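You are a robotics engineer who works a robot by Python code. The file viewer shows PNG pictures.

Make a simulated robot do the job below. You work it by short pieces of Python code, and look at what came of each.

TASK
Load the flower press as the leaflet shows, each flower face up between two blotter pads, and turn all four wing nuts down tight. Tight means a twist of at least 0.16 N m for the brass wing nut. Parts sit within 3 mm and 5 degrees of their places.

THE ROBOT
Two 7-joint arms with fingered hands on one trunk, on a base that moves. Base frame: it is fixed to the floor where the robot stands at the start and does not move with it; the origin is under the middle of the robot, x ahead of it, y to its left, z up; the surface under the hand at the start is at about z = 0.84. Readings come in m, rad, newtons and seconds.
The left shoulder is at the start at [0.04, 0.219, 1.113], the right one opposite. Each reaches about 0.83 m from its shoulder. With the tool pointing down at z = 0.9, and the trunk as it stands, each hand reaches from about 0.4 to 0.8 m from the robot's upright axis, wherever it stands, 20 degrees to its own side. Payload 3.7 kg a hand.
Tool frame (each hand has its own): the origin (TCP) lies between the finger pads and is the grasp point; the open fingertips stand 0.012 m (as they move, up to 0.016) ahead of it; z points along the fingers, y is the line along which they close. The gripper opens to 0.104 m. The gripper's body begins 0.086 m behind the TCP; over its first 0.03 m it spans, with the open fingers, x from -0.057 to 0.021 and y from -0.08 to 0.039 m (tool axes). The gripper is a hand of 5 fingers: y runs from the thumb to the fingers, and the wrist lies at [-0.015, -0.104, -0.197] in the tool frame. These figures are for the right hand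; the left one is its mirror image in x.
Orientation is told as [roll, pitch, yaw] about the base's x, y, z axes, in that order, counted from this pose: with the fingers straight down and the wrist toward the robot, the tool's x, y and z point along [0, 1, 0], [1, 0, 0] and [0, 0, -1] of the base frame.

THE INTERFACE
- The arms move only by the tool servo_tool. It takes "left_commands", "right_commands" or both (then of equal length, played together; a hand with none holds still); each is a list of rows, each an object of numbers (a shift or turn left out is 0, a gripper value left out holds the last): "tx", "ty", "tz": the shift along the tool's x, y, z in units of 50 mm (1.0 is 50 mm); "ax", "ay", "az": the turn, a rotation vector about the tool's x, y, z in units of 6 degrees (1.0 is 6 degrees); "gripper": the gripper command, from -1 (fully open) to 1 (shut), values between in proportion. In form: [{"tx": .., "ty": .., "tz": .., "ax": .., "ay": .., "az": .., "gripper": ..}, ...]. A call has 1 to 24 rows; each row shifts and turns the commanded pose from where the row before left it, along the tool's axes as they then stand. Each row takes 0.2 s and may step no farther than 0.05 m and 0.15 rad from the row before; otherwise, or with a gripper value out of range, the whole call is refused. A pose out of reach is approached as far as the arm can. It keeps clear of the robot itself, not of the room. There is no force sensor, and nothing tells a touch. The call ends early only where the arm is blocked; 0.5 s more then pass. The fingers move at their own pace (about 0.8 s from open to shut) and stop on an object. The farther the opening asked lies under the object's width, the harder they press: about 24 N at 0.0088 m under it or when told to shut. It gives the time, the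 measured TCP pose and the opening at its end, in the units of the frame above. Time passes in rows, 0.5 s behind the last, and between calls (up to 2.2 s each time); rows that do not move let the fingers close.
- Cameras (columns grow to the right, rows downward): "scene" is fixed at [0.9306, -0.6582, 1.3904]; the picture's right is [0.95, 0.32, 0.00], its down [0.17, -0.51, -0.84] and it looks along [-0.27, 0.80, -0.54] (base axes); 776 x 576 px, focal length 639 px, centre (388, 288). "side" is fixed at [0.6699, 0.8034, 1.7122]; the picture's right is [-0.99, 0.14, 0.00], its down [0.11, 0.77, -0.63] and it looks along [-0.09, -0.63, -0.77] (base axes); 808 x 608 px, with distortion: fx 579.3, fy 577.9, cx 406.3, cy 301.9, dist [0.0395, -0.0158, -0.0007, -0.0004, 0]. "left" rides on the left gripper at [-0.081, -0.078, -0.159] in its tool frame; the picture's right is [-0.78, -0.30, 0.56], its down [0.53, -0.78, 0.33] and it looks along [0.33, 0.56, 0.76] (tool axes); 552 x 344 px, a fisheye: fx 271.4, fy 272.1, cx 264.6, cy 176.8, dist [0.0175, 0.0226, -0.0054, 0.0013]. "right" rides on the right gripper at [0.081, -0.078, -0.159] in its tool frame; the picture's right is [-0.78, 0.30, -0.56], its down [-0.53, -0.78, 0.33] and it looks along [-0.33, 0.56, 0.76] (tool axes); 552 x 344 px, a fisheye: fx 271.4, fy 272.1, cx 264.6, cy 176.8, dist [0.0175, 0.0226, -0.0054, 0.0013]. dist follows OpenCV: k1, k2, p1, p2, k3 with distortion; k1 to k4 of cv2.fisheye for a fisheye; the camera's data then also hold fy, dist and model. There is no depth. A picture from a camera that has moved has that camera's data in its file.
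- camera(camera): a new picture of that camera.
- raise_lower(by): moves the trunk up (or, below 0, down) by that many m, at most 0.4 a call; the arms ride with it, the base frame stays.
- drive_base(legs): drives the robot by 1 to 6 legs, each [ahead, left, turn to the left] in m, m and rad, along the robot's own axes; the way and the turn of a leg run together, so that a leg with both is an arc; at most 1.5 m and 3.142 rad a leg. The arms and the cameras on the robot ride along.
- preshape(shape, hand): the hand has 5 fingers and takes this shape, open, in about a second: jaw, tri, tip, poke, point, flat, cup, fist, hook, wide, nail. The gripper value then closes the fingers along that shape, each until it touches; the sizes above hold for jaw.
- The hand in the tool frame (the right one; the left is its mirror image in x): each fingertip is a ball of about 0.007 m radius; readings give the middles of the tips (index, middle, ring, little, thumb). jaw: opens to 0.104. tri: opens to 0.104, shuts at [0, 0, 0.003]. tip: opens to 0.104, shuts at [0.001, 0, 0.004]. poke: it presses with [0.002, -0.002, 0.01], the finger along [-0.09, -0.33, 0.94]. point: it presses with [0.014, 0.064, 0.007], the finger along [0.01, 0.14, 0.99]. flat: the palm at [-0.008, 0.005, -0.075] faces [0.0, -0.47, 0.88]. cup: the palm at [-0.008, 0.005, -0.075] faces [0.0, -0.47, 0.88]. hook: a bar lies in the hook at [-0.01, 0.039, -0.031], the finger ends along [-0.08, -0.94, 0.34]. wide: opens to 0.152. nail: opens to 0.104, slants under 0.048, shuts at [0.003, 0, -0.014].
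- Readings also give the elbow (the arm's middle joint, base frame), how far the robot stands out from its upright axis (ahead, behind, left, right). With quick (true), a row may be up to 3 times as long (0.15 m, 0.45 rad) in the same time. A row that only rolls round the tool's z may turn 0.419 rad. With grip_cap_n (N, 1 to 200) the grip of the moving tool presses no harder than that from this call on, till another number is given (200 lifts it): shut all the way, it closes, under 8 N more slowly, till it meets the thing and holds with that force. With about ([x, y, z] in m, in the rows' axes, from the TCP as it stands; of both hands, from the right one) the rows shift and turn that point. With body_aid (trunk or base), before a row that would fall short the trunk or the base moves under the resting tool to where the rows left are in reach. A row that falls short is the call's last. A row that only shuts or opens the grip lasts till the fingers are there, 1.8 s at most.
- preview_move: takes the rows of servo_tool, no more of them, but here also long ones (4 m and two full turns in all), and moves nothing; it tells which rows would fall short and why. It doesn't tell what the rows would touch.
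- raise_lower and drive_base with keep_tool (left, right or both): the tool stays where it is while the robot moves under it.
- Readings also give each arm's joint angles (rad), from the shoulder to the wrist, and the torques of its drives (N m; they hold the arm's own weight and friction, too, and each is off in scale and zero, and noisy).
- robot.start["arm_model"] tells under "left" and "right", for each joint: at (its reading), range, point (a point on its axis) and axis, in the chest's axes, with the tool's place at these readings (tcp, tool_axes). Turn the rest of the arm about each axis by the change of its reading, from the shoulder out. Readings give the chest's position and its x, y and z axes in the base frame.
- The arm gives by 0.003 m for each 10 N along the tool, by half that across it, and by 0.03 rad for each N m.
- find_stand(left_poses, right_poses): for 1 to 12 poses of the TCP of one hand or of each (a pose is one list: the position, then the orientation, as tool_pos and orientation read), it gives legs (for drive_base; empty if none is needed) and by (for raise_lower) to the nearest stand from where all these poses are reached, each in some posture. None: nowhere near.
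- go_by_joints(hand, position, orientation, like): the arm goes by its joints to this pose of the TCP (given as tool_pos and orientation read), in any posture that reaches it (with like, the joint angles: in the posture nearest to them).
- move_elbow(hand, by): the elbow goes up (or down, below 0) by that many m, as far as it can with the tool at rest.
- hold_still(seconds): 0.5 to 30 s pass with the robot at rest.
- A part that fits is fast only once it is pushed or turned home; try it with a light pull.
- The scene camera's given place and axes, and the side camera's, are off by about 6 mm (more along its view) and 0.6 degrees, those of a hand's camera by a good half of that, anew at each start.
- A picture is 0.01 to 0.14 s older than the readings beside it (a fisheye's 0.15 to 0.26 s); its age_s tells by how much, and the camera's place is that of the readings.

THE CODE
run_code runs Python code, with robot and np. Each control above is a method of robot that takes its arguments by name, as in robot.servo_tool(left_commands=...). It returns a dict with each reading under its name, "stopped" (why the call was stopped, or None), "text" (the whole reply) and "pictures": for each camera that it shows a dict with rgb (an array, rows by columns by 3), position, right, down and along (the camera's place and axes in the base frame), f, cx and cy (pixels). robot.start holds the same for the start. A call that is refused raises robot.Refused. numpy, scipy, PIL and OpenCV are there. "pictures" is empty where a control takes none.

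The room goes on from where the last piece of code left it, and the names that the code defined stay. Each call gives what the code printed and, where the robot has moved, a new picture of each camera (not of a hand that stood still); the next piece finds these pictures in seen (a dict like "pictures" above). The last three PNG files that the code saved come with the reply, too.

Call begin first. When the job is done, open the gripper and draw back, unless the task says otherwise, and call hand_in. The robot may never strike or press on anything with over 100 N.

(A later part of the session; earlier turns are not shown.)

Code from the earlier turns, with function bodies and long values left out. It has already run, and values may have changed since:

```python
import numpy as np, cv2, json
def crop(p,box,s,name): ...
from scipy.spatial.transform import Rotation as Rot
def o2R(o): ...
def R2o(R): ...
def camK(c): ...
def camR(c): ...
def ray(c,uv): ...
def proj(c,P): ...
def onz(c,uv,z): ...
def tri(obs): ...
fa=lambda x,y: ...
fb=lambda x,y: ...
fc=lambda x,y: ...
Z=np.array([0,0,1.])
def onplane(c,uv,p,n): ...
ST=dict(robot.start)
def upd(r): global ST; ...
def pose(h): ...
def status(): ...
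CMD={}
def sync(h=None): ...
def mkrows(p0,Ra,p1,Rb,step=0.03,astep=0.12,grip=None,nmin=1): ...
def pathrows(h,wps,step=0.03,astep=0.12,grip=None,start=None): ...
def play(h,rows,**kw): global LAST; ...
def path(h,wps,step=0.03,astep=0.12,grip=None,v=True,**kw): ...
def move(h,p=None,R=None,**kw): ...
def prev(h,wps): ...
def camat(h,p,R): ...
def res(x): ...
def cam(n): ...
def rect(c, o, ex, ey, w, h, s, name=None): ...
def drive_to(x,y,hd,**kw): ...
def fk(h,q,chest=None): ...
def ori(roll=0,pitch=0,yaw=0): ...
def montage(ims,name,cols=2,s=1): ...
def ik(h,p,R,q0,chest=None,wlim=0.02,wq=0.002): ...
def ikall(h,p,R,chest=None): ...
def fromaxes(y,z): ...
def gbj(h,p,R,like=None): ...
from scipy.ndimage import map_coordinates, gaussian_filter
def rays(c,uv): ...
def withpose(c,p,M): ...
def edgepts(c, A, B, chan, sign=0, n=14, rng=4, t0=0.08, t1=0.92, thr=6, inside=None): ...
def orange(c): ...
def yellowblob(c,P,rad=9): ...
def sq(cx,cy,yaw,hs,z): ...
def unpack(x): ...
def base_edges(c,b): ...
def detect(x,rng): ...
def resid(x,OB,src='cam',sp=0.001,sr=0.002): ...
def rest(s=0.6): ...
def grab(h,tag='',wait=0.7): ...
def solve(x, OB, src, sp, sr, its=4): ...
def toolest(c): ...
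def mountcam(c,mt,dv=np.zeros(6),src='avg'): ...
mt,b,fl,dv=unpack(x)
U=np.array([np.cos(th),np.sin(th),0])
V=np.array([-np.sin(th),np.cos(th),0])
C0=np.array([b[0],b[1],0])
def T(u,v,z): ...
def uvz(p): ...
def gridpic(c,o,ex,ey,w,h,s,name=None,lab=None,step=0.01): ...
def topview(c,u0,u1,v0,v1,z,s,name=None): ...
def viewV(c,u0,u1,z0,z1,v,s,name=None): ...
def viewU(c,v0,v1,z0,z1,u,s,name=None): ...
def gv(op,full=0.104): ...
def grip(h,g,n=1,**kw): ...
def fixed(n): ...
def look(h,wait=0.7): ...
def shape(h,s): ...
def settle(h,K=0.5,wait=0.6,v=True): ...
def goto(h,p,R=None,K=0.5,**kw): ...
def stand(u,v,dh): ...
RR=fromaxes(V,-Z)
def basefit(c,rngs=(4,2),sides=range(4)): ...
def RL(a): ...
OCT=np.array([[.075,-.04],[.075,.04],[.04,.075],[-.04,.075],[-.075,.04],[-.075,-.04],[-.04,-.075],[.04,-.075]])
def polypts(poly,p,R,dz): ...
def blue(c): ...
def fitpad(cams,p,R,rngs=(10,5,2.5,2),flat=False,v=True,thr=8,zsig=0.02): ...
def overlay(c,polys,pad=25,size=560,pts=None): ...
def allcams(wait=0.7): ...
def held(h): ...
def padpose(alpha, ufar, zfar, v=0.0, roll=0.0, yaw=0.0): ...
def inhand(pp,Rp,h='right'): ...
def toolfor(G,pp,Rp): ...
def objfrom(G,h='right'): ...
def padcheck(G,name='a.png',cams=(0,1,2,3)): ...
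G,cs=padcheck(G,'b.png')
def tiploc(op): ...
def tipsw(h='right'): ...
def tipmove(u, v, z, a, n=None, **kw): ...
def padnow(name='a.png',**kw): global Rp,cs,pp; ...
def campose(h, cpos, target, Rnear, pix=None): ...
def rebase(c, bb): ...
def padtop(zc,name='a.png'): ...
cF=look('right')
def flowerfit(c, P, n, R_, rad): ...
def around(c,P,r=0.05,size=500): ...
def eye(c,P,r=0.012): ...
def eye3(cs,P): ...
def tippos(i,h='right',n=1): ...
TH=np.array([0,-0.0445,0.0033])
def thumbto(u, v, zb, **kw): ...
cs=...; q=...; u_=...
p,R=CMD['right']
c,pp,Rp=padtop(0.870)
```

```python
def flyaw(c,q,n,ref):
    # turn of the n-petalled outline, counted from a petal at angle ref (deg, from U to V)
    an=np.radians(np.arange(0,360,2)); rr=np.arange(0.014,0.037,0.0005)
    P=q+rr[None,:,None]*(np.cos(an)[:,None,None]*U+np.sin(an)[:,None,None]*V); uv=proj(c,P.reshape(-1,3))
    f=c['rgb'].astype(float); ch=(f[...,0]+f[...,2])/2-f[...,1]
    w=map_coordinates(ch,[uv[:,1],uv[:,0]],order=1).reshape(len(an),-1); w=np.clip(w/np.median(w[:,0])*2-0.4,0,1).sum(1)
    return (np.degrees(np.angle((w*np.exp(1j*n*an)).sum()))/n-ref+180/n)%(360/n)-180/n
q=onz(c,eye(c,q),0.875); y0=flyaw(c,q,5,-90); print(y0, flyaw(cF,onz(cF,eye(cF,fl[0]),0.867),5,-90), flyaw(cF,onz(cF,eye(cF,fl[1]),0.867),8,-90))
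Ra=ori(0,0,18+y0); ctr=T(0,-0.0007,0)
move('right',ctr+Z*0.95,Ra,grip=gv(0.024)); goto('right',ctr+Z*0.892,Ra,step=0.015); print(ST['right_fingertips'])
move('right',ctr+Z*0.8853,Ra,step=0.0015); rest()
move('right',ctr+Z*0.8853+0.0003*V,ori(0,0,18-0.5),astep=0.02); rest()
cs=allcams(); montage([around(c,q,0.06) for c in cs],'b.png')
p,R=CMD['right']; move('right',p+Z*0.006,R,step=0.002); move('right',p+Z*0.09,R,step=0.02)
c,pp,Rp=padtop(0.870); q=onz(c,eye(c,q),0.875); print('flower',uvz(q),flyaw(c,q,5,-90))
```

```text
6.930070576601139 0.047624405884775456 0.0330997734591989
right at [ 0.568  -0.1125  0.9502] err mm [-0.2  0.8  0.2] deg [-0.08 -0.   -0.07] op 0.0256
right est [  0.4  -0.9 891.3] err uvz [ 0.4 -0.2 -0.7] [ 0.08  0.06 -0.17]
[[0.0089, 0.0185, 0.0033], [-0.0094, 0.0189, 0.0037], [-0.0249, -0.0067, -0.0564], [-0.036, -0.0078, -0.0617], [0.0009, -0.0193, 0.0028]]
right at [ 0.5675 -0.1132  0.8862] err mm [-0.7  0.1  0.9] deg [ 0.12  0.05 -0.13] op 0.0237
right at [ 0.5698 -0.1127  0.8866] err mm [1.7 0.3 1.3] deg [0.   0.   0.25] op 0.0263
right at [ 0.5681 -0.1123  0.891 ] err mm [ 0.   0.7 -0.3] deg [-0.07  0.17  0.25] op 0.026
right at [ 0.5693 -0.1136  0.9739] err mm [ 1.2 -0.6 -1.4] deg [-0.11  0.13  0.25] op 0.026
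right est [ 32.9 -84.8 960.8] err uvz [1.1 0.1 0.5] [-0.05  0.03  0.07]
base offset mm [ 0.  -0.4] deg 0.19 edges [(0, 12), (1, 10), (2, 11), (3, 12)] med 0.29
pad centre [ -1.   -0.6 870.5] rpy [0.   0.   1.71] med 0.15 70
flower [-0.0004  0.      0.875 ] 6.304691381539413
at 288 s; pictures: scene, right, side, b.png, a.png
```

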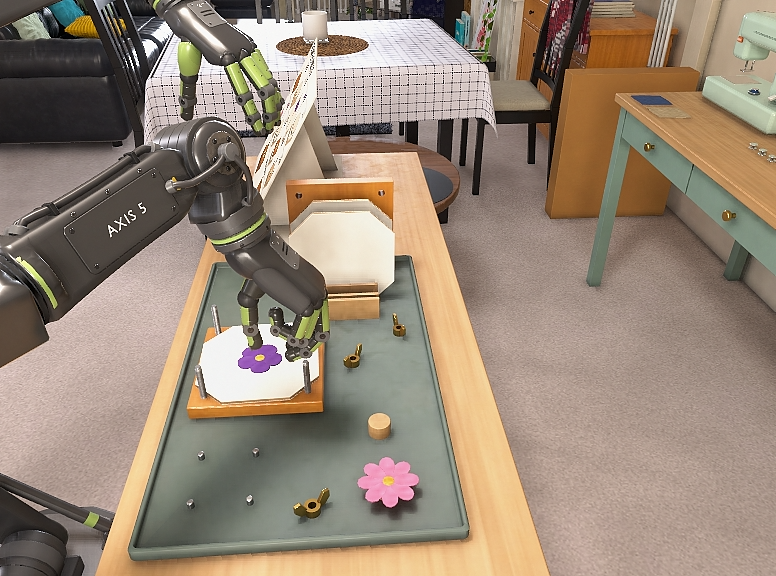

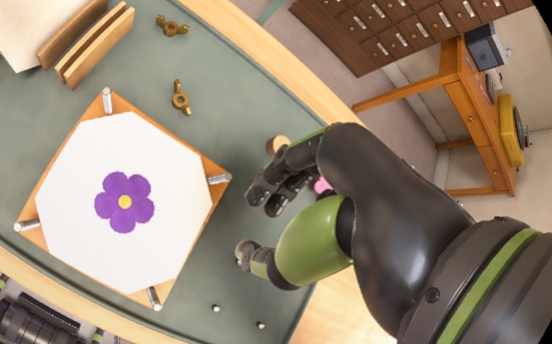

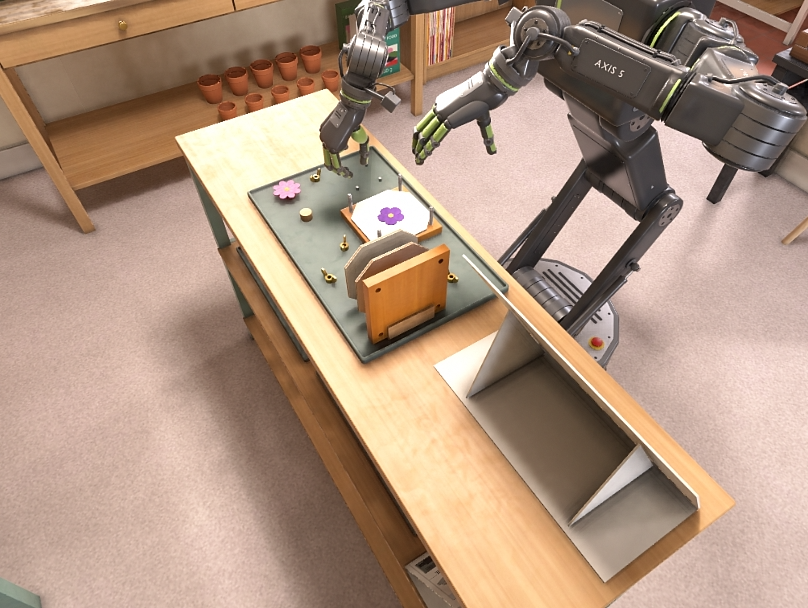

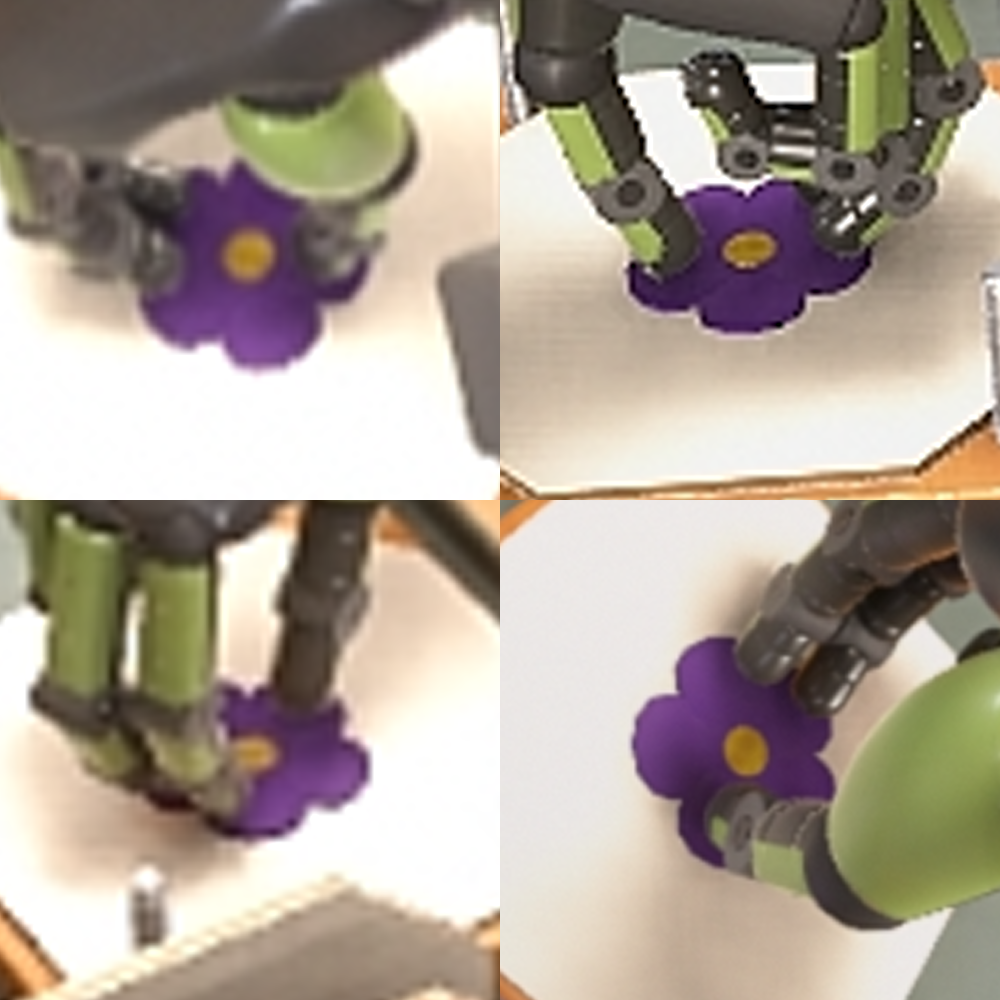

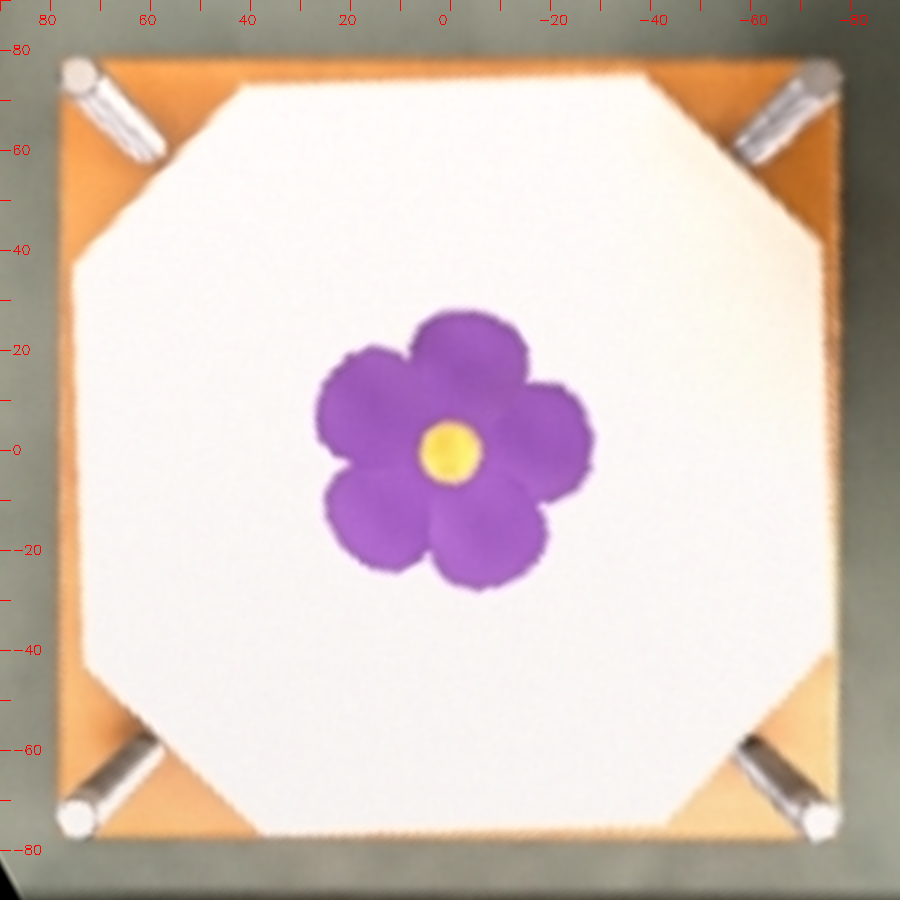

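```python
def fchan(c):
    f=c['rgb'].astype(float); return ((f[...,0]+f[...,2])/2-f[...,1])/(f.sum(2)/3+15)
def outline(c,q):
    an=np.radians(np.arange(0,360,4)); rr=np.arange(0.014,0.037,0.00025)
    P=q+rr[None,:,None]*(np.cos(an)[:,None,None]*U+np.sin(an)[:,None,None]*V); uv=proj(c,P.reshape(-1,3))
    f=c['rgb'].astype(float); ch=(f[...,0]+f[...,2])/2-f[...,1]
    w=map_coordinates(ch,[uv[:,1],uv[:,0]],order=1).reshape(len(an),-1); r=0.014+0.00025*(w>0.45*np.median(w[:,0])).sum(1)
    return np.c_[r*np.cos(an),r*np.sin(an)]
OUT=[outline(cF,onz(cF,eye(cF,fl[i]),0.867)) for i in range(2)]
def fitflower(cams,k,q,yaw):
    O=OUT[k]; tg=np.roll(O,-1,0)-np.roll(O,1,0); N=np.c_[tg[:,1],-tg[:,0]]; N/=np.linalg.norm(N,axis=1)[:,None]
    y=np.r_[uvz(q)[:2],np.radians(yaw)]; z=q[2]; s=np.arange(-0.004,0.00401,0.00025)
    for it in range(4):
        Rz=np.array([[np.cos(y[2]),-np.sin(y[2])],[np.sin(y[2]),np.cos(y[2])]]); o=O@Rz.T; n=N@Rz.T; A=[];B=[]
        for c in cams:
            W=(y[:2]+o)[:,None,:]+s[None,:,None]*n[:,None,:]; P=C0+W[...,:1]*U+W[...,1:]*V+z*Z; uv=proj(c,P.reshape(-1,3))
            smp=lambda ch:map_coordinates(ch,[uv[:,1],uv[:,0]],order=1).reshape(len(O),-1)
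            f=smp(fchan(c)); g=smp(c['rgb'][...,1].astype(float))
            for i in range(len(O)):
                if f[i,:4].mean()>0.13 and f[i,-4:].mean()<0.07 and g[i,-4:].min()>130 and g[i,-4:].mean()>g[i,:4].mean()+25:
                    t=(g[i]-g[i,:4].mean())/(g[i,-4:].mean()-g[i,:4].mean()); B.append(0.004-0.00025*(np.clip(t,0,1).sum()-0.5)); A.append([n[i,0],n[i,1],o[i,0]*n[i,1]-o[i,1]*n[i,0],1])
        A=np.array(A);B=np.array(B); w=np.ones(len(B))
        for j in range(4):
            d=np.linalg.lstsq(A*w[:,None],B*w,rcond=None)[0]; w=1/np.sqrt(1+((A@d-B)/0.0005)**2)
        y+=d[:3]
    print('flower',(y[:2]*1e3).round(1),'yaw',np.degrees(y[2]).round(1),'n',len(B)); return T(y[0],y[1],z),np.degrees(y[2])
q,yw=fitflower([c],0,q,6); q,yw=fitflower(cs,0,q,6)
def twist(k,q,yw,base,zt,op=0.024,tilt=-1.0):
    ctr=T(*uvz(q)[:2],0); a=base+yw+3
    Rf=lambda a:ori(0,0,a)@Rot.from_euler('x',np.radians(tilt)).as_matrix()
    move('right',ctr+Z*0.95,Rf(a),grip=gv(op),v=False); goto('right',ctr+Z*(zt+0.007),Rf(a),step=0.015)
    move('right',ctr+Z*zt,Rf(a),step=0.0015)
    for i in range(7):
        a-=np.clip(yw,-4,4)+np.sign(yw)*0.5; move('right',ctr+Z*zt,Rf(a),astep=0.02,v=False); cs=allcams(); q,yw=fitflower(cs,k,q,yw)
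        if abs(yw)<1.5 or np.linalg.norm(uvz(q)[:2]-uvz(ctr)[:2])>0.002: break
    montage([around(c,q,0.06) for c in cs],'b.png')
    p,R=CMD['right']; move('right',p+Z*0.006,R,step=0.002,v=False); move('right',p+Z*0.09,R,step=0.02,v=False); return q,yw
q,yw=twist(0,q,yw,18,0.8845)
c,pp,Rp=padtop(0.870); q,yw=fitflower([c],0,q,yw)
```

```text
flower [-0.3  0.2] yaw 6.2 n 90
flower [-0.4  0. ] yaw 6.5 n 184
right est [  0.1  -0.7 891.8] err uvz [ 0.5 -0.7  0.3] [0.14 0.05 0.12]
right at [ 0.5675 -0.1122  0.8866] err mm [-0.1  0.6  2.1] deg [0.17 0.16 0.28] op 0.0226
flower [0.2 2.9] yaw 5.0 n 188
right est [ 32.2 -85.1 960.4] err uvz [ 0.3 -0.2  0. ] [0.13 0.05 0.2 ]
base offset mm [-0.  0.] deg -0.07 edges [(0, 12), (1, 9), (2, 12), (3, 12)] med 0.33
pad centre [ -1.5  -0.2 871.3] rpy [-0.    0.    2.04] med 0.15 70
flower [-1.6  2.1] yaw 6.0 n 90
at 304 s; pictures: scene, side, b.png, a.png
```

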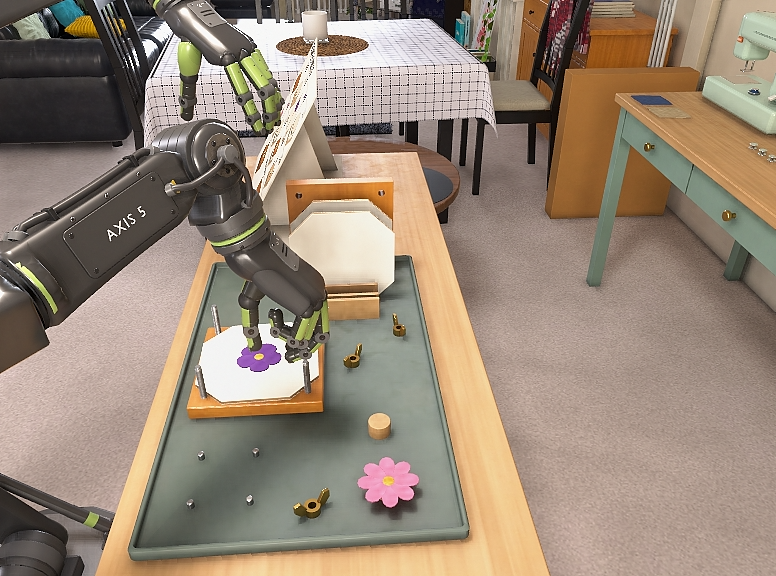

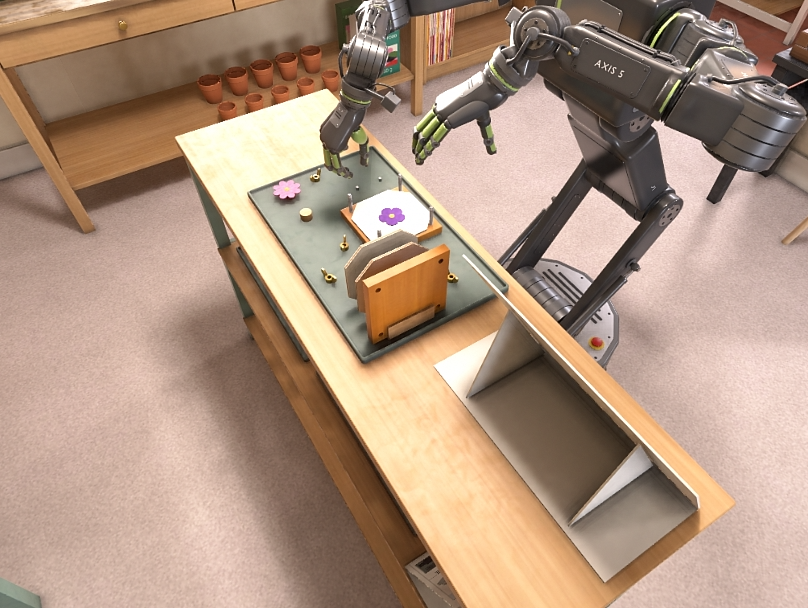

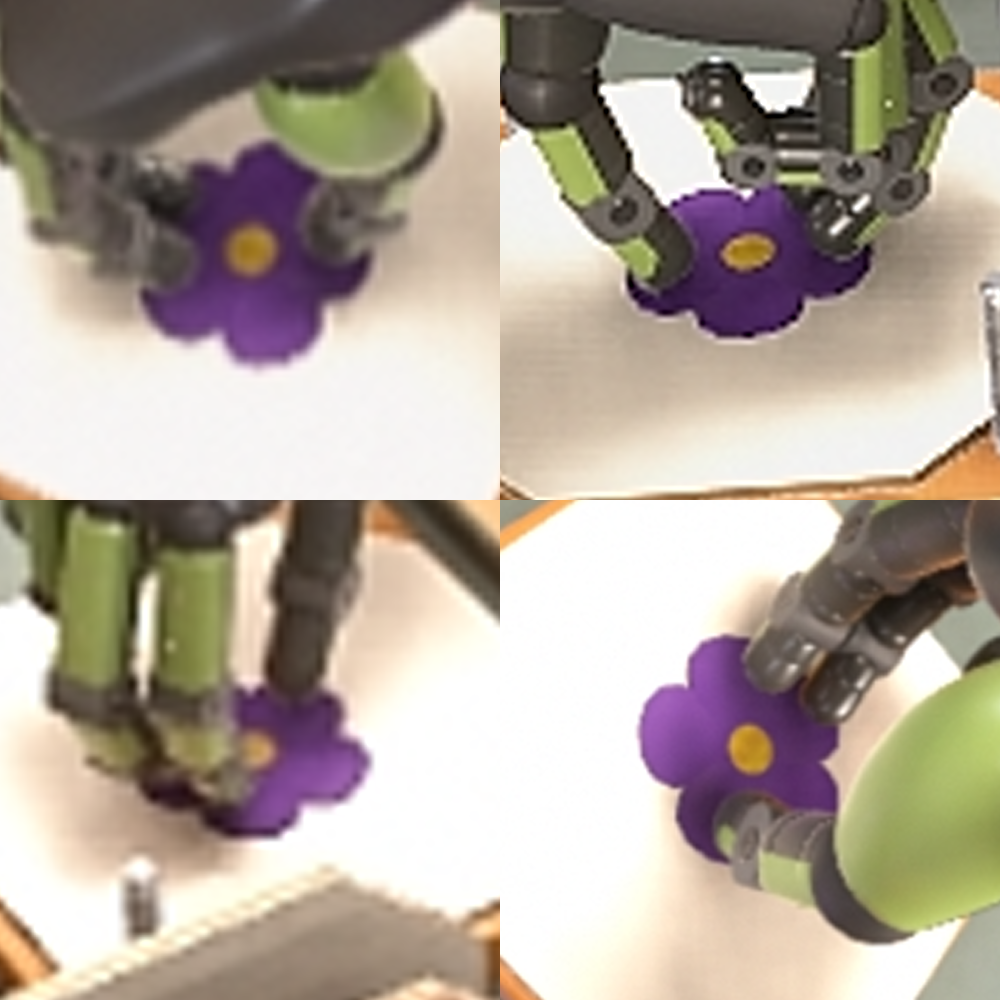

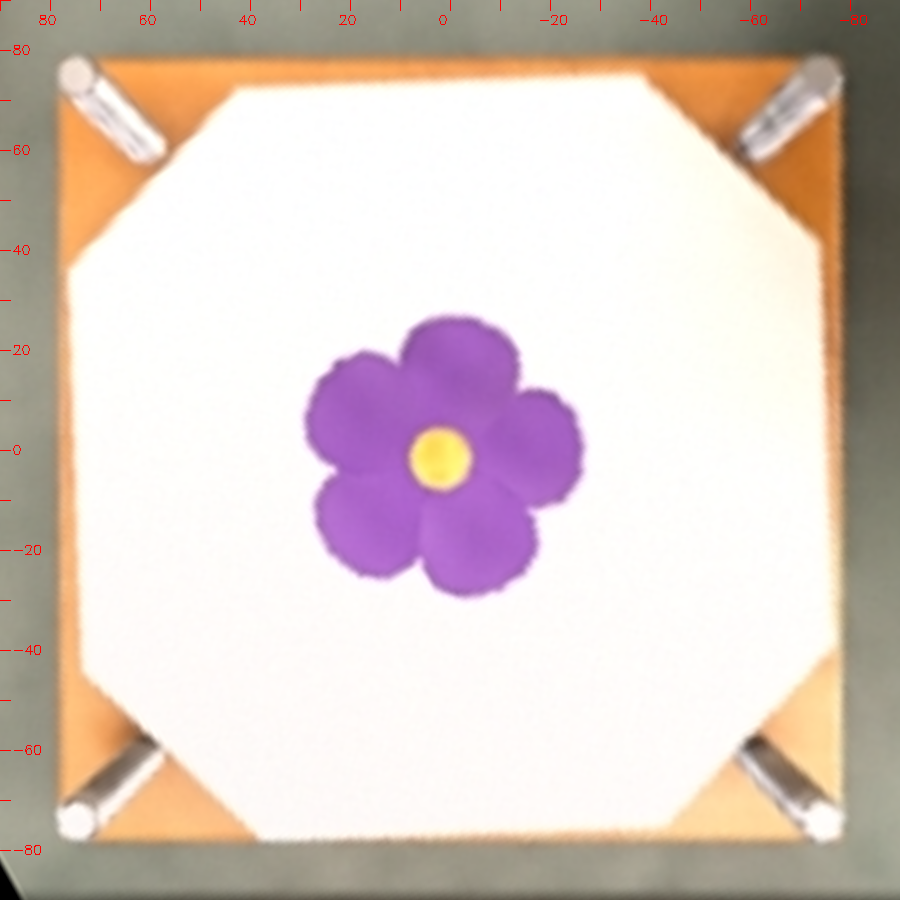

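```python
def both(cs):
    global q,yw,pp,Rp
    q,yw=fitflower(cs,FK,q,yw); pp,Rp=fitpad(cs[:3],pp,Rp,rngs=(4,2.5,2),flat=True,zsig=0.001)
FK=0
IX=np.array([0.009,0.0453,0.0037])
def idxto(u,v,zt,R=None,**kw):
    R=CMD['right'][1] if R is None else R; o=R@IX; o[2]=0; return move('right',T(u,v,zt)-o,R,**kw)
Rq=ori(0,0,90)@Rot.from_euler('x',np.radians(1.5)).as_matrix()
print('thumb, index height rel. TCP',(Rq@TH)[2],(Rq@IX)[2])
move('right',T(0,-0.01,0.97),Rq,grip=gv(0.074))
idxto(-0.002,0.040,0.895,Rq,step=0.015); settle('right'); idxto(-0.002,0.040,0.892); settle('right'); idxto(-0.002,0.040,0.8860,step=0.002)
cs=allcams(); both(cs); print(uvz(cs[3]['te'][0]))
for v_ in(0.036,0.034,0.033):
    idxto(-0.002,v_,0.8860,step=0.001,); cs=allcams(); both(cs)
montage([around(c,q,0.06) for c in cs],'b.png')
```

```text
thumb, index height rel. TCP -0.0021339949727189837 -0.004884547860756216
right at [ 0.5712 -0.1213  0.97  ] err mm [-0.7  0.5  0. ] deg [-0.12 -0.43  0.13] op 0.0767
right at [ 0.5778 -0.1134  0.8938] err mm [ 1.4  1.2 -1.2] deg [-0.19 -0.4  -0.16] op 0.0767
right est [  9.1  -4.9 894.5] err uvz [ 2.1  0.2 -0.5] [-0.36 -0.24 -0.2 ]
right at [ 0.5767 -0.1135  0.893 ] err mm [0.4 1.1 1. ] deg [-0.08 -0.21 -0.06] op 0.0767
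right est [  8.6  -5.8 892.3] err uvz [ 1.7 -0.6  0.3] [-0.21 -0.19 -0.05]
right at [ 0.5745 -0.1142  0.8866] err mm [-1.8  0.4  0.6] deg [-0.02 -0.08 -0.04] op 0.0767
flower [-1.1  2.5] yaw 6.1 n 219
pad centre [ -1.3  -0.1 870.1] rpy [0.   0.   2.07] med 0.35 159
[ 0.006  -0.0042  0.8869]
right at [ 0.577  -0.119   0.8857] err mm [-0.9 -0.7 -0.3] deg [-0.02 -0.08 -0.04] op 0.0767
flower [-1.3  2. ] yaw 6.0 n 218
pad centre [ -1.3  -0.1 870.1] rpy [0.   0.   2.07] med 0.37 159
right at [ 0.5764 -0.1201  0.8864] err mm [-2.3  0.   0.4] deg [-0.02 -0.08 -0.04] op 0.0767
flower [-1.4  1.9] yaw 6.3 n 216
pad centre [ -1.3  -0.1 870.2] rpy [0.   0.   2.08] med 0.37 162
right at [ 0.5764 -0.1201  0.8863] err mm [-2.7  1.   0.3] deg [-0.02 -0.08 -0.04] op 0.0767
flower [-1.4  0.3] yaw 6.1 n 213
pad centre [ -1.3  -0.1 870.2] rpy [0.   0.   2.03] med 0.34 159
at 317 s; pictures: scene, right, side, b.png
```

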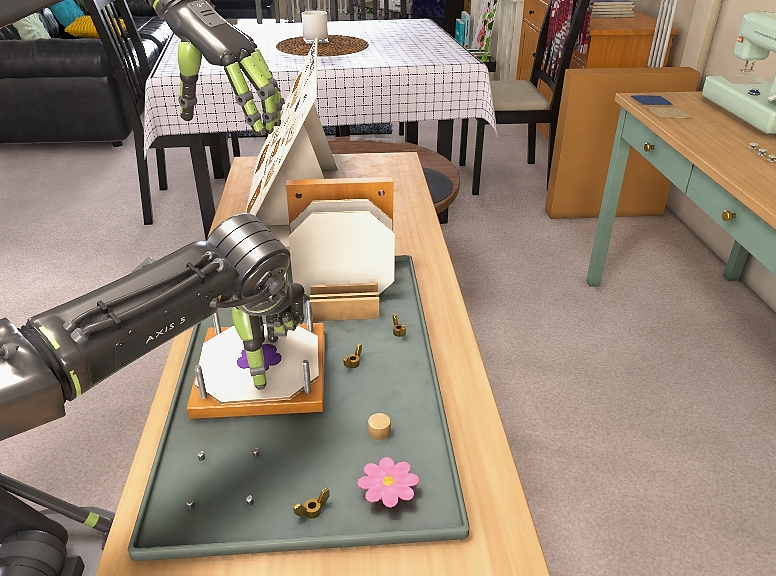

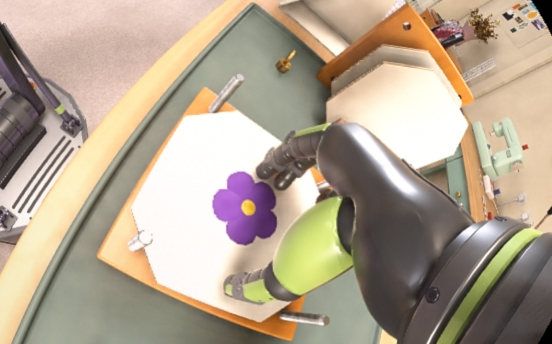

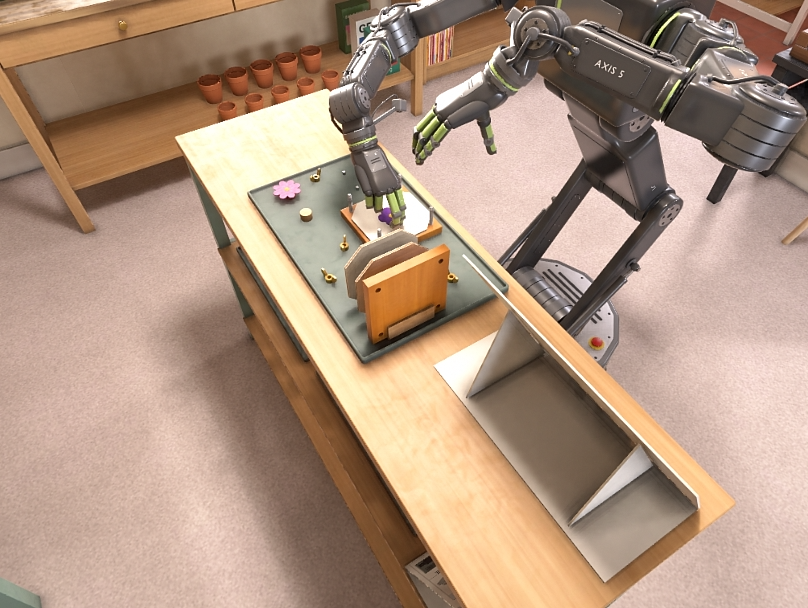

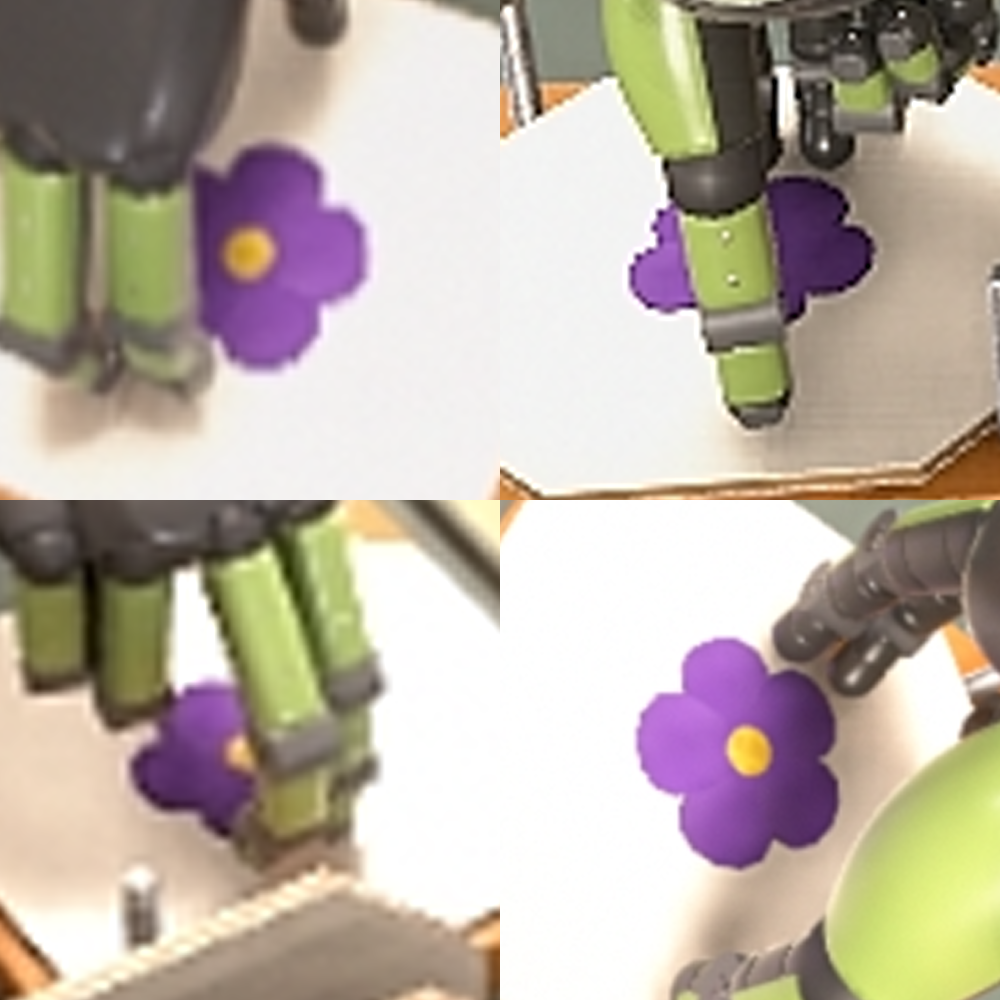

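```python
for u_,v_ in((0.0,0.0326),(0.002,0.0322),(0.0035,0.0318)):
    idxto(u_,v_,0.8860,step=0.001); cs=allcams(); both(cs)
    if yw<2.5 or uvz(q)[1]<-0.0008 or uvz(q)[0]>0.0008: break
p,R=CMD['right']; move('right',p+0.004*V,R,step=0.002,v=False); move('right',p+0.004*V+Z*0.09,R,step=0.02,v=False)
c,pp,Rp=padtop(0.870); q,yw=fitflower([c],0,q,yw)
```

```text
right at [ 0.5781 -0.121   0.8867] err mm [-3.  -0.4  0.7] deg [-0.02 -0.08 -0.04] op 0.0767
flower [ 0.4 -0. ] yaw 5.5 n 214
pad centre [ -1.1  -0.3 870.1] rpy [0.   0.   2.03] med 0.4 160
right at [ 0.5826 -0.1199  0.8872] err mm [-0.5  0.3  1.2] deg [-0.02 -0.08 -0.04] op 0.0767
flower [ 0.2 -0.4] yaw 4.6 n 219
pad centre [ -0.6  -0.2 870.1] rpy [0.   0.   1.94] med 0.39 158
right at [ 0.5838 -0.1205  0.8874] err mm [-0.8 -0.5  1.4] deg [-0.02 -0.08 -0.04] op 0.0767
flower [ 0.3 -0.6] yaw 4.4 n 222
pad centre [ -0.5  -0.3 870.1] rpy [0.   0.   1.95] med 0.38 158
right est [ 31.5 -84.8 960.8] err uvz [-0.4  0.   0.5] [-0.04  0.27 -0.09]
base offset mm [-0.2 -0.2] deg -0.05 edges [(0, 12), (1, 12), (2, 12), (3, 12)] med 0.44
pad centre [ -0.8  -0.3 871.6] rpy [-0.    0.    1.78] med 0.17 70
flower [-0.  -0.6] yaw 4.7 n 90
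at 329 s; pictures: scene, right, side, a.png
```

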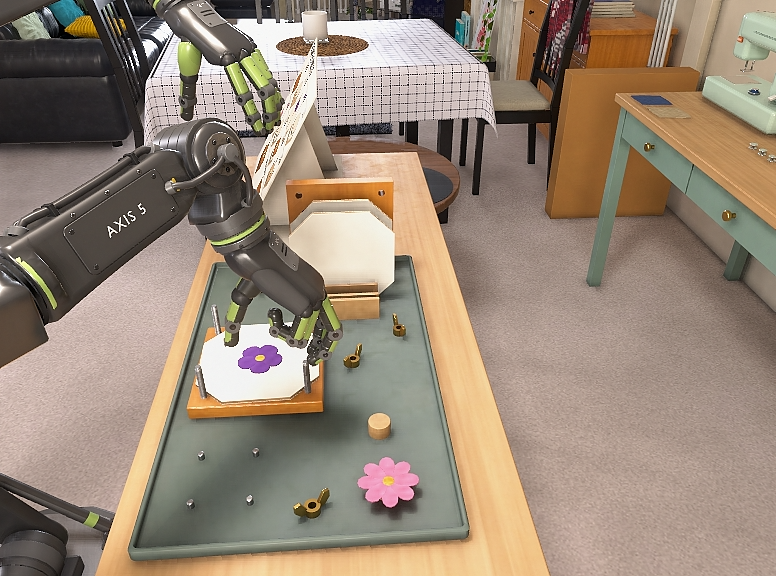

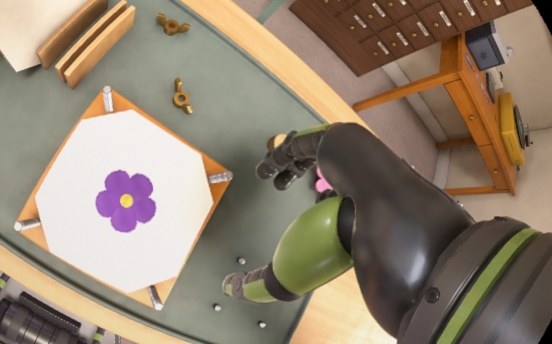

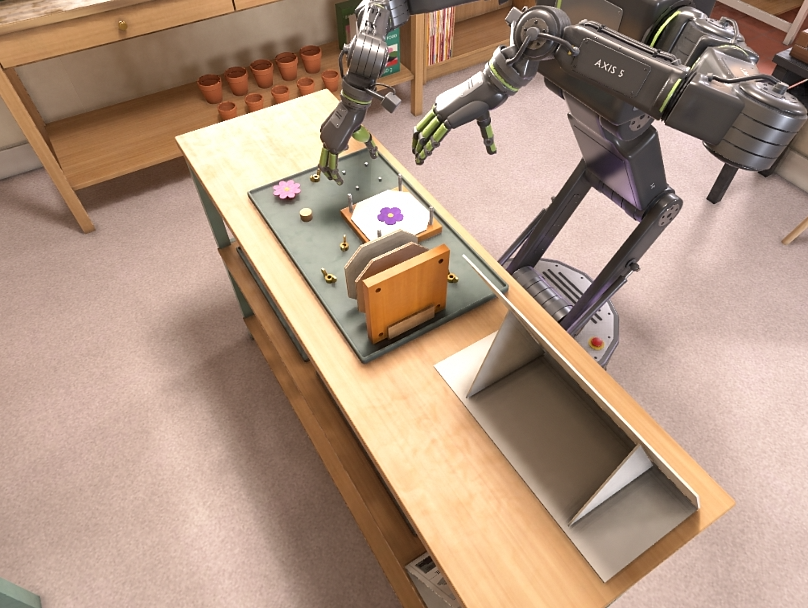

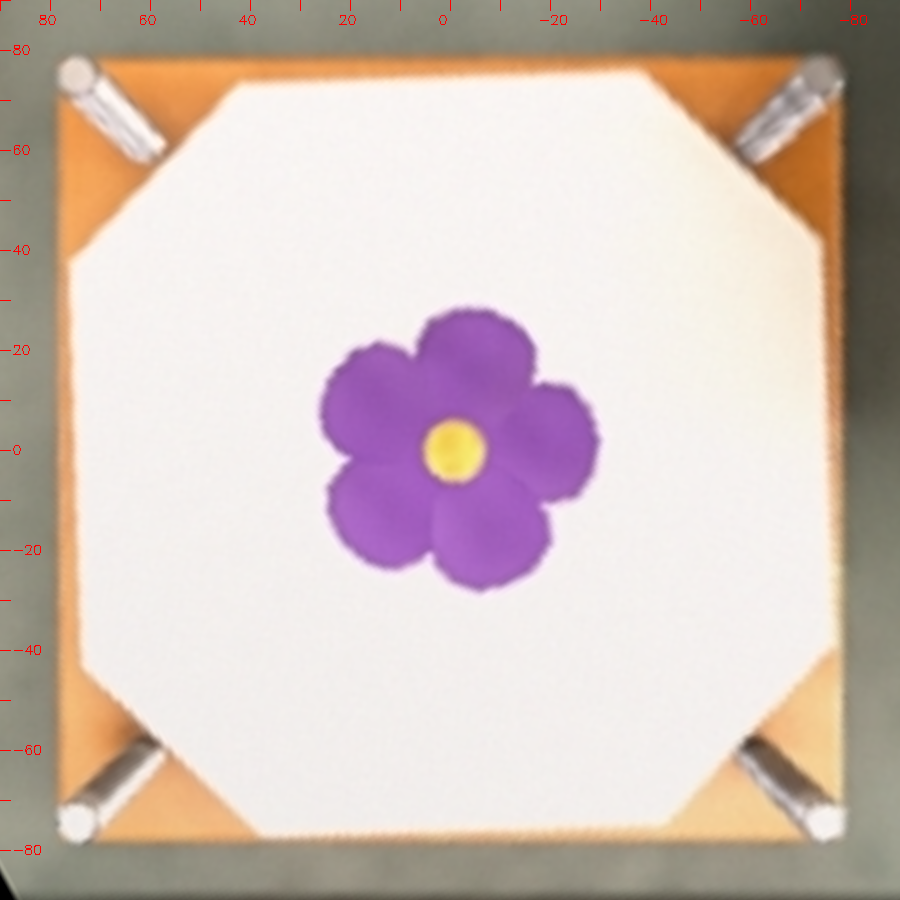

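```python
def hover_rack(v0,ztop,op):
    move('right',T(-0.02,-0.16,1.14),ori(0,0,30),v=False)
    move('left',T(-0.12,0.12,1.15),ori(0,-15,-20),v=False)
    stand(-0.497,0.14,20)
    move('left',T(-0.10,v0+0.085,1.10),ori(0,-15,0),v=False)
    move('right',T(0.111,v0-0.001,ztop+0.07),RR,grip=gv(op),v=False)
    cr=goto('right',T(0.111,v0-0.001,ztop+0.022),RR); print(ST['right_opening'],ST['right_fingertips'])
    cl=look('left'); viewU(cl,0.08,0.30,0.93,1.10,0.111,5000,'a.png')
hover_rack(0.158,0.998,0.014)
```

```text
base [-0.4999  0.1422  0.    ] 20.100092215355385 None
right est [ 112.5  157.  1019.8] err uvz [ 1.5  0.  -0.2] [ 0.18  0.15 -0.11]
0.0136 [[0.0091, 0.0148, 0.004], [-0.0095, 0.0141, 0.0036], [-0.025, -0.007, -0.0546], [-0.036, -0.0078, -0.0617], [0.0008, -0.0151, 0.0027]]
at 344 s; pictures: scene, right, left, side, a.png
```

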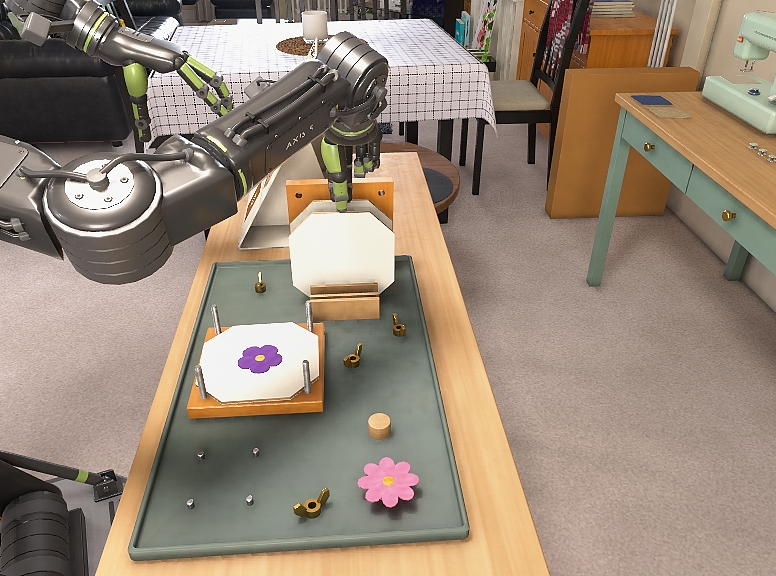

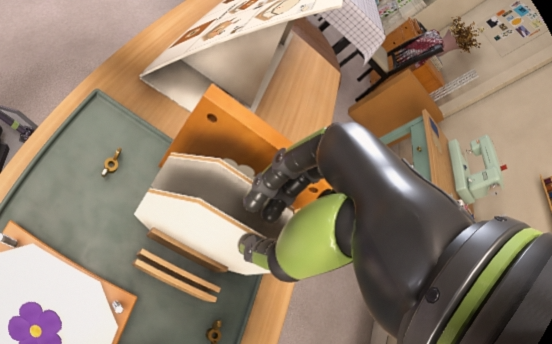

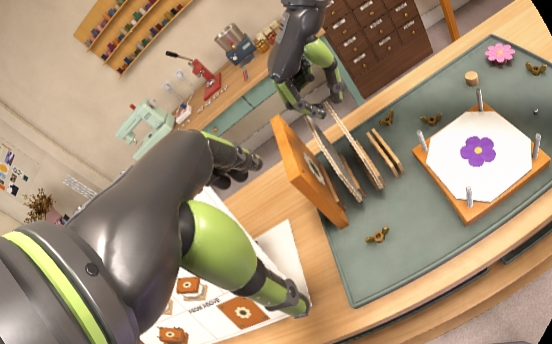

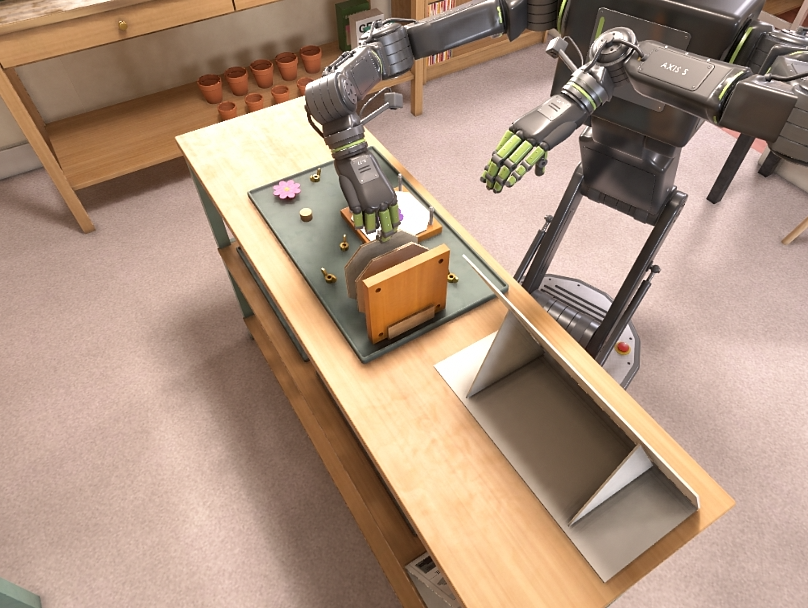

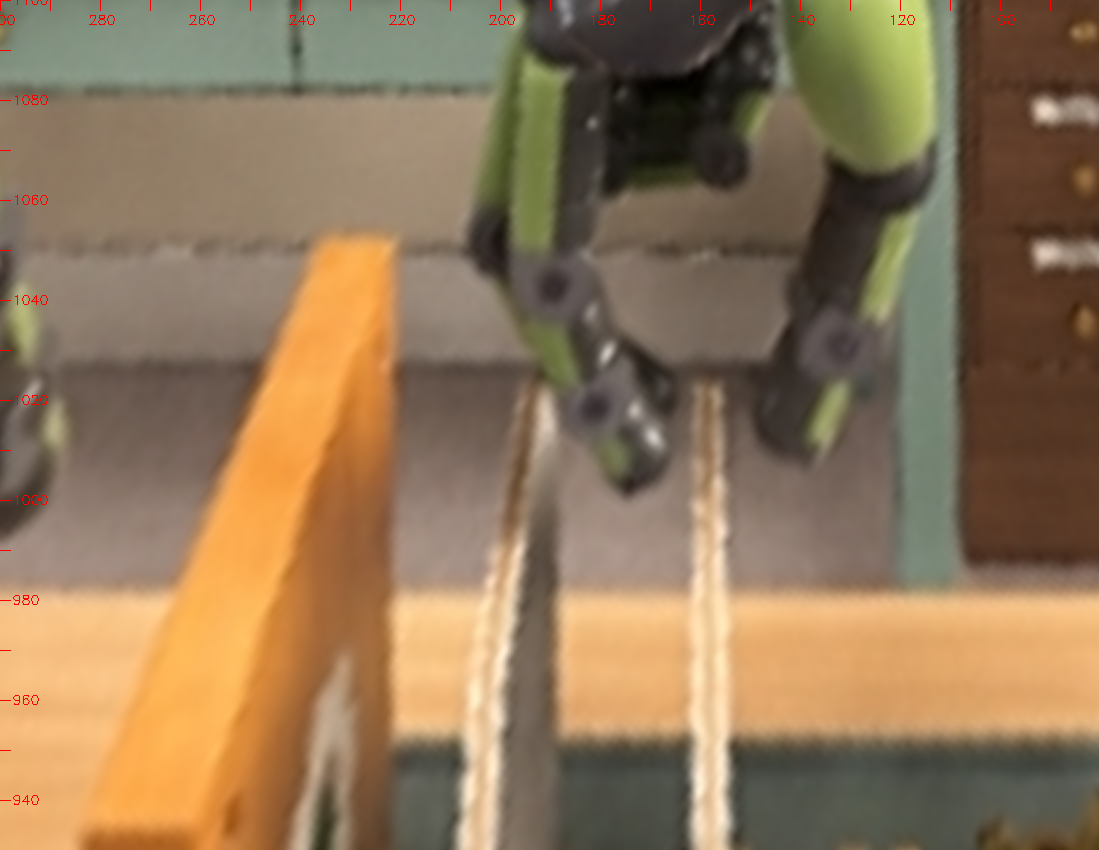

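```python
def pick_rack(v0,ztcp):
    move('right',T(0.111,v0-0.0005,ztcp),RR,step=0.006); move('right',T(0.111,v0,ztcp),RR,v=False)
    grip('right',1,grip_cap_n=200); rest()
    move('right',T(0.111,v0,ztcp+0.042),RR,step=0.008); move('right',T(0.111,v0,ztcp+0.107),RR,step=0.015); print(ST['right_fingertips'])
    cl=look('left'); viewU(cl,0.08,0.30,0.90,1.14,0.111,3500,'a.png')
pick_rack(0.158,0.993)
```

```text
right at [0.6078 0.0747 0.9918] err mm [ 0.9 -1.4 -1.2] deg [-0.25 -0.29 -0.11] op 0.0136
opening 0.0001 [ 0.0091  0.0068  0.0045 -0.0098  0.0073  0.0039 -0.025  -0.0071 -0.0577 -0.0361 -0.0079 -0.0631 -0.0009 -0.0073  0.0028]
right at [0.606  0.0765 1.035 ] err mm [-0.7 -0.   0. ] deg [-0.25 -0.29 -0.11] op 0.0001
right at [0.607  0.0767 1.1   ] err mm [0.3 0.2 0. ] deg [-0.25 -0.29 -0.11] op 0.0001
[[0.0043, 0.0088, 0.0037], [-0.0101, 0.006, 0.0039], [-0.0245, -0.0046, -0.0653], [-0.0379, -0.0057, -0.0699], [-0.0009, -0.0071, 0.0031]]
at 351 s; pictures: scene, right, side, a.png
```

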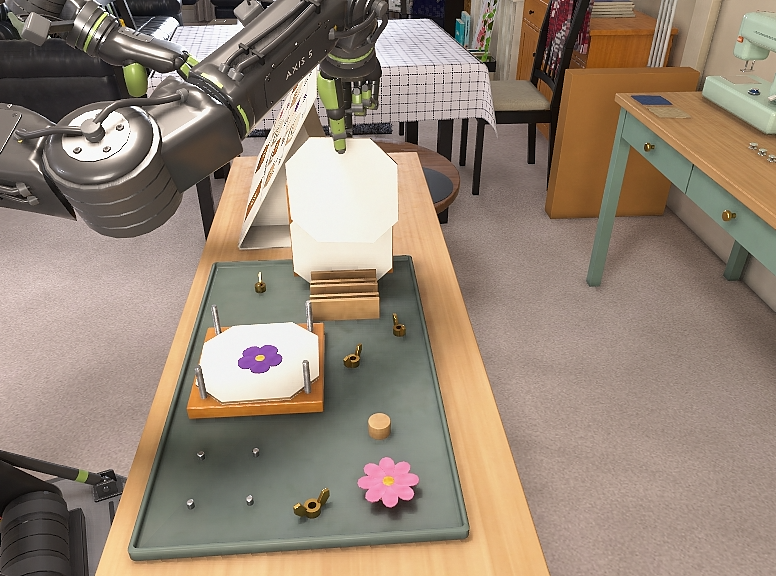

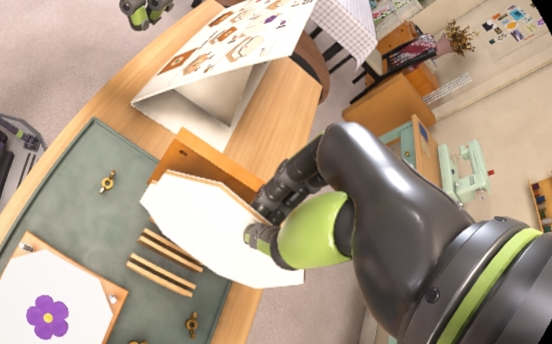

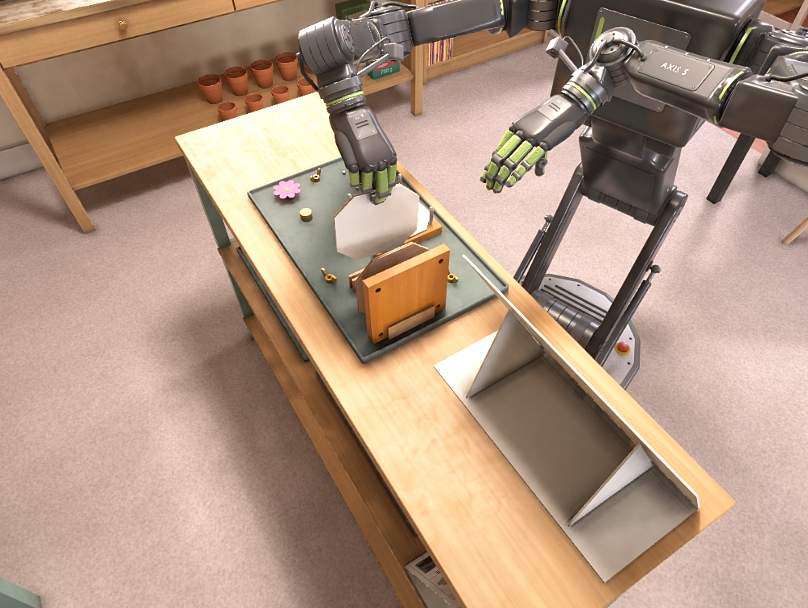

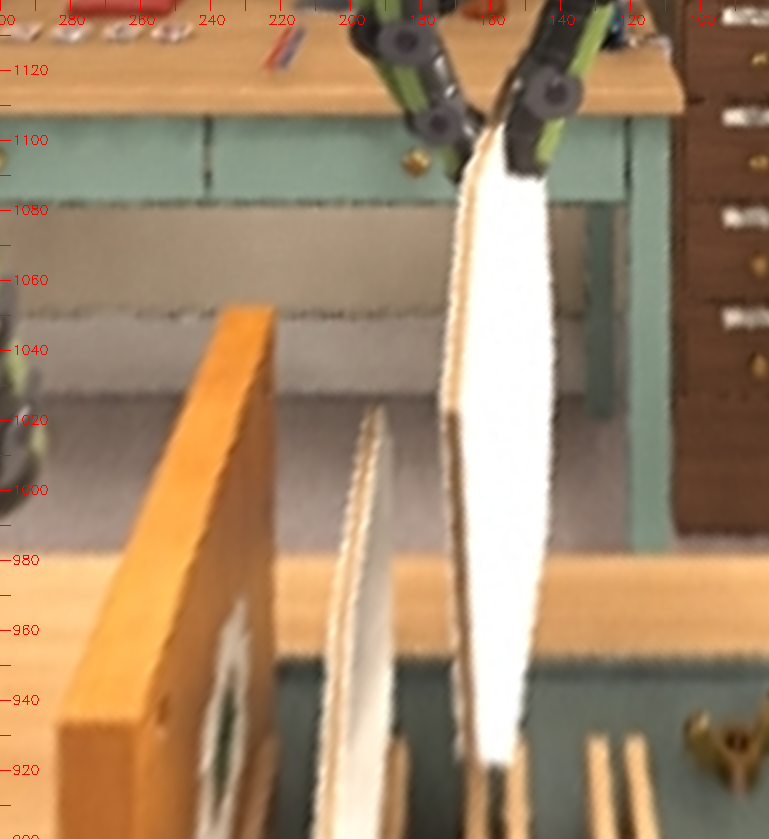

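```python
def to_lay():
    path('right',[(T(0.10,0.06,1.13),RR),(T(0.08,0.02,1.17),RR)],v=False)
    stand(-0.64,0.12,0)
    move('left',T(-0.02,0.16,1.11),ori(0,0,-30),v=False); move('left',T(-0.01,0.16,1.08),ori(0,0,-30),v=False)
    move('right',T(-0.07,-0.10,1.10),RL(30),astep=0.08,v=False)
    move('right',T(-0.07,0,0.985),RL(14),step=0.02,astep=0.06); settle('right'); settle('left')
to_lay()
cs=allcams(); pp,Rp=fitpad(cs,*objfrom(G)); G=inhand(pp,Rp); print(G[0],ST['right_fingertips'])
montage([overlay(c,[polypts(OCT,pp,Rp,0.003)]) for c in cs],'a.png')
```

```text
base [-0.6397  0.119   0.    ] -0.4690926298411693 None
right at [ 0.502  -0.1421  0.9849] err mm [-1.7 -1.5 -0.1] deg [0.15 0.47 0.27] op 0.0001
right est [-71.5  -0.3 984.5] err uvz [-1.5 -0.3 -0.5] [0.35 0.3  0.19]
left est [  -9.3  163.2 1078.3] err uvz [ 0.7  3.2 -1.7] [-0.12 -0.05  0.15]
pad centre [ -5.5   7.1 968.4] rpy [10.74 14.83  5.1 ] med 0.6 50
[-0.0071 -0.0001  0.0673] [[0.0048, -0.0081, -0.0028], [-0.01, -0.0003, 0.0024], [-0.025, -0.0041, -0.065], [-0.0379, -0.0057, -0.0699], [-0.0187, 0.0152, -0.0085]]
at 372 s; pictures: scene, right, left, side, a.png
```

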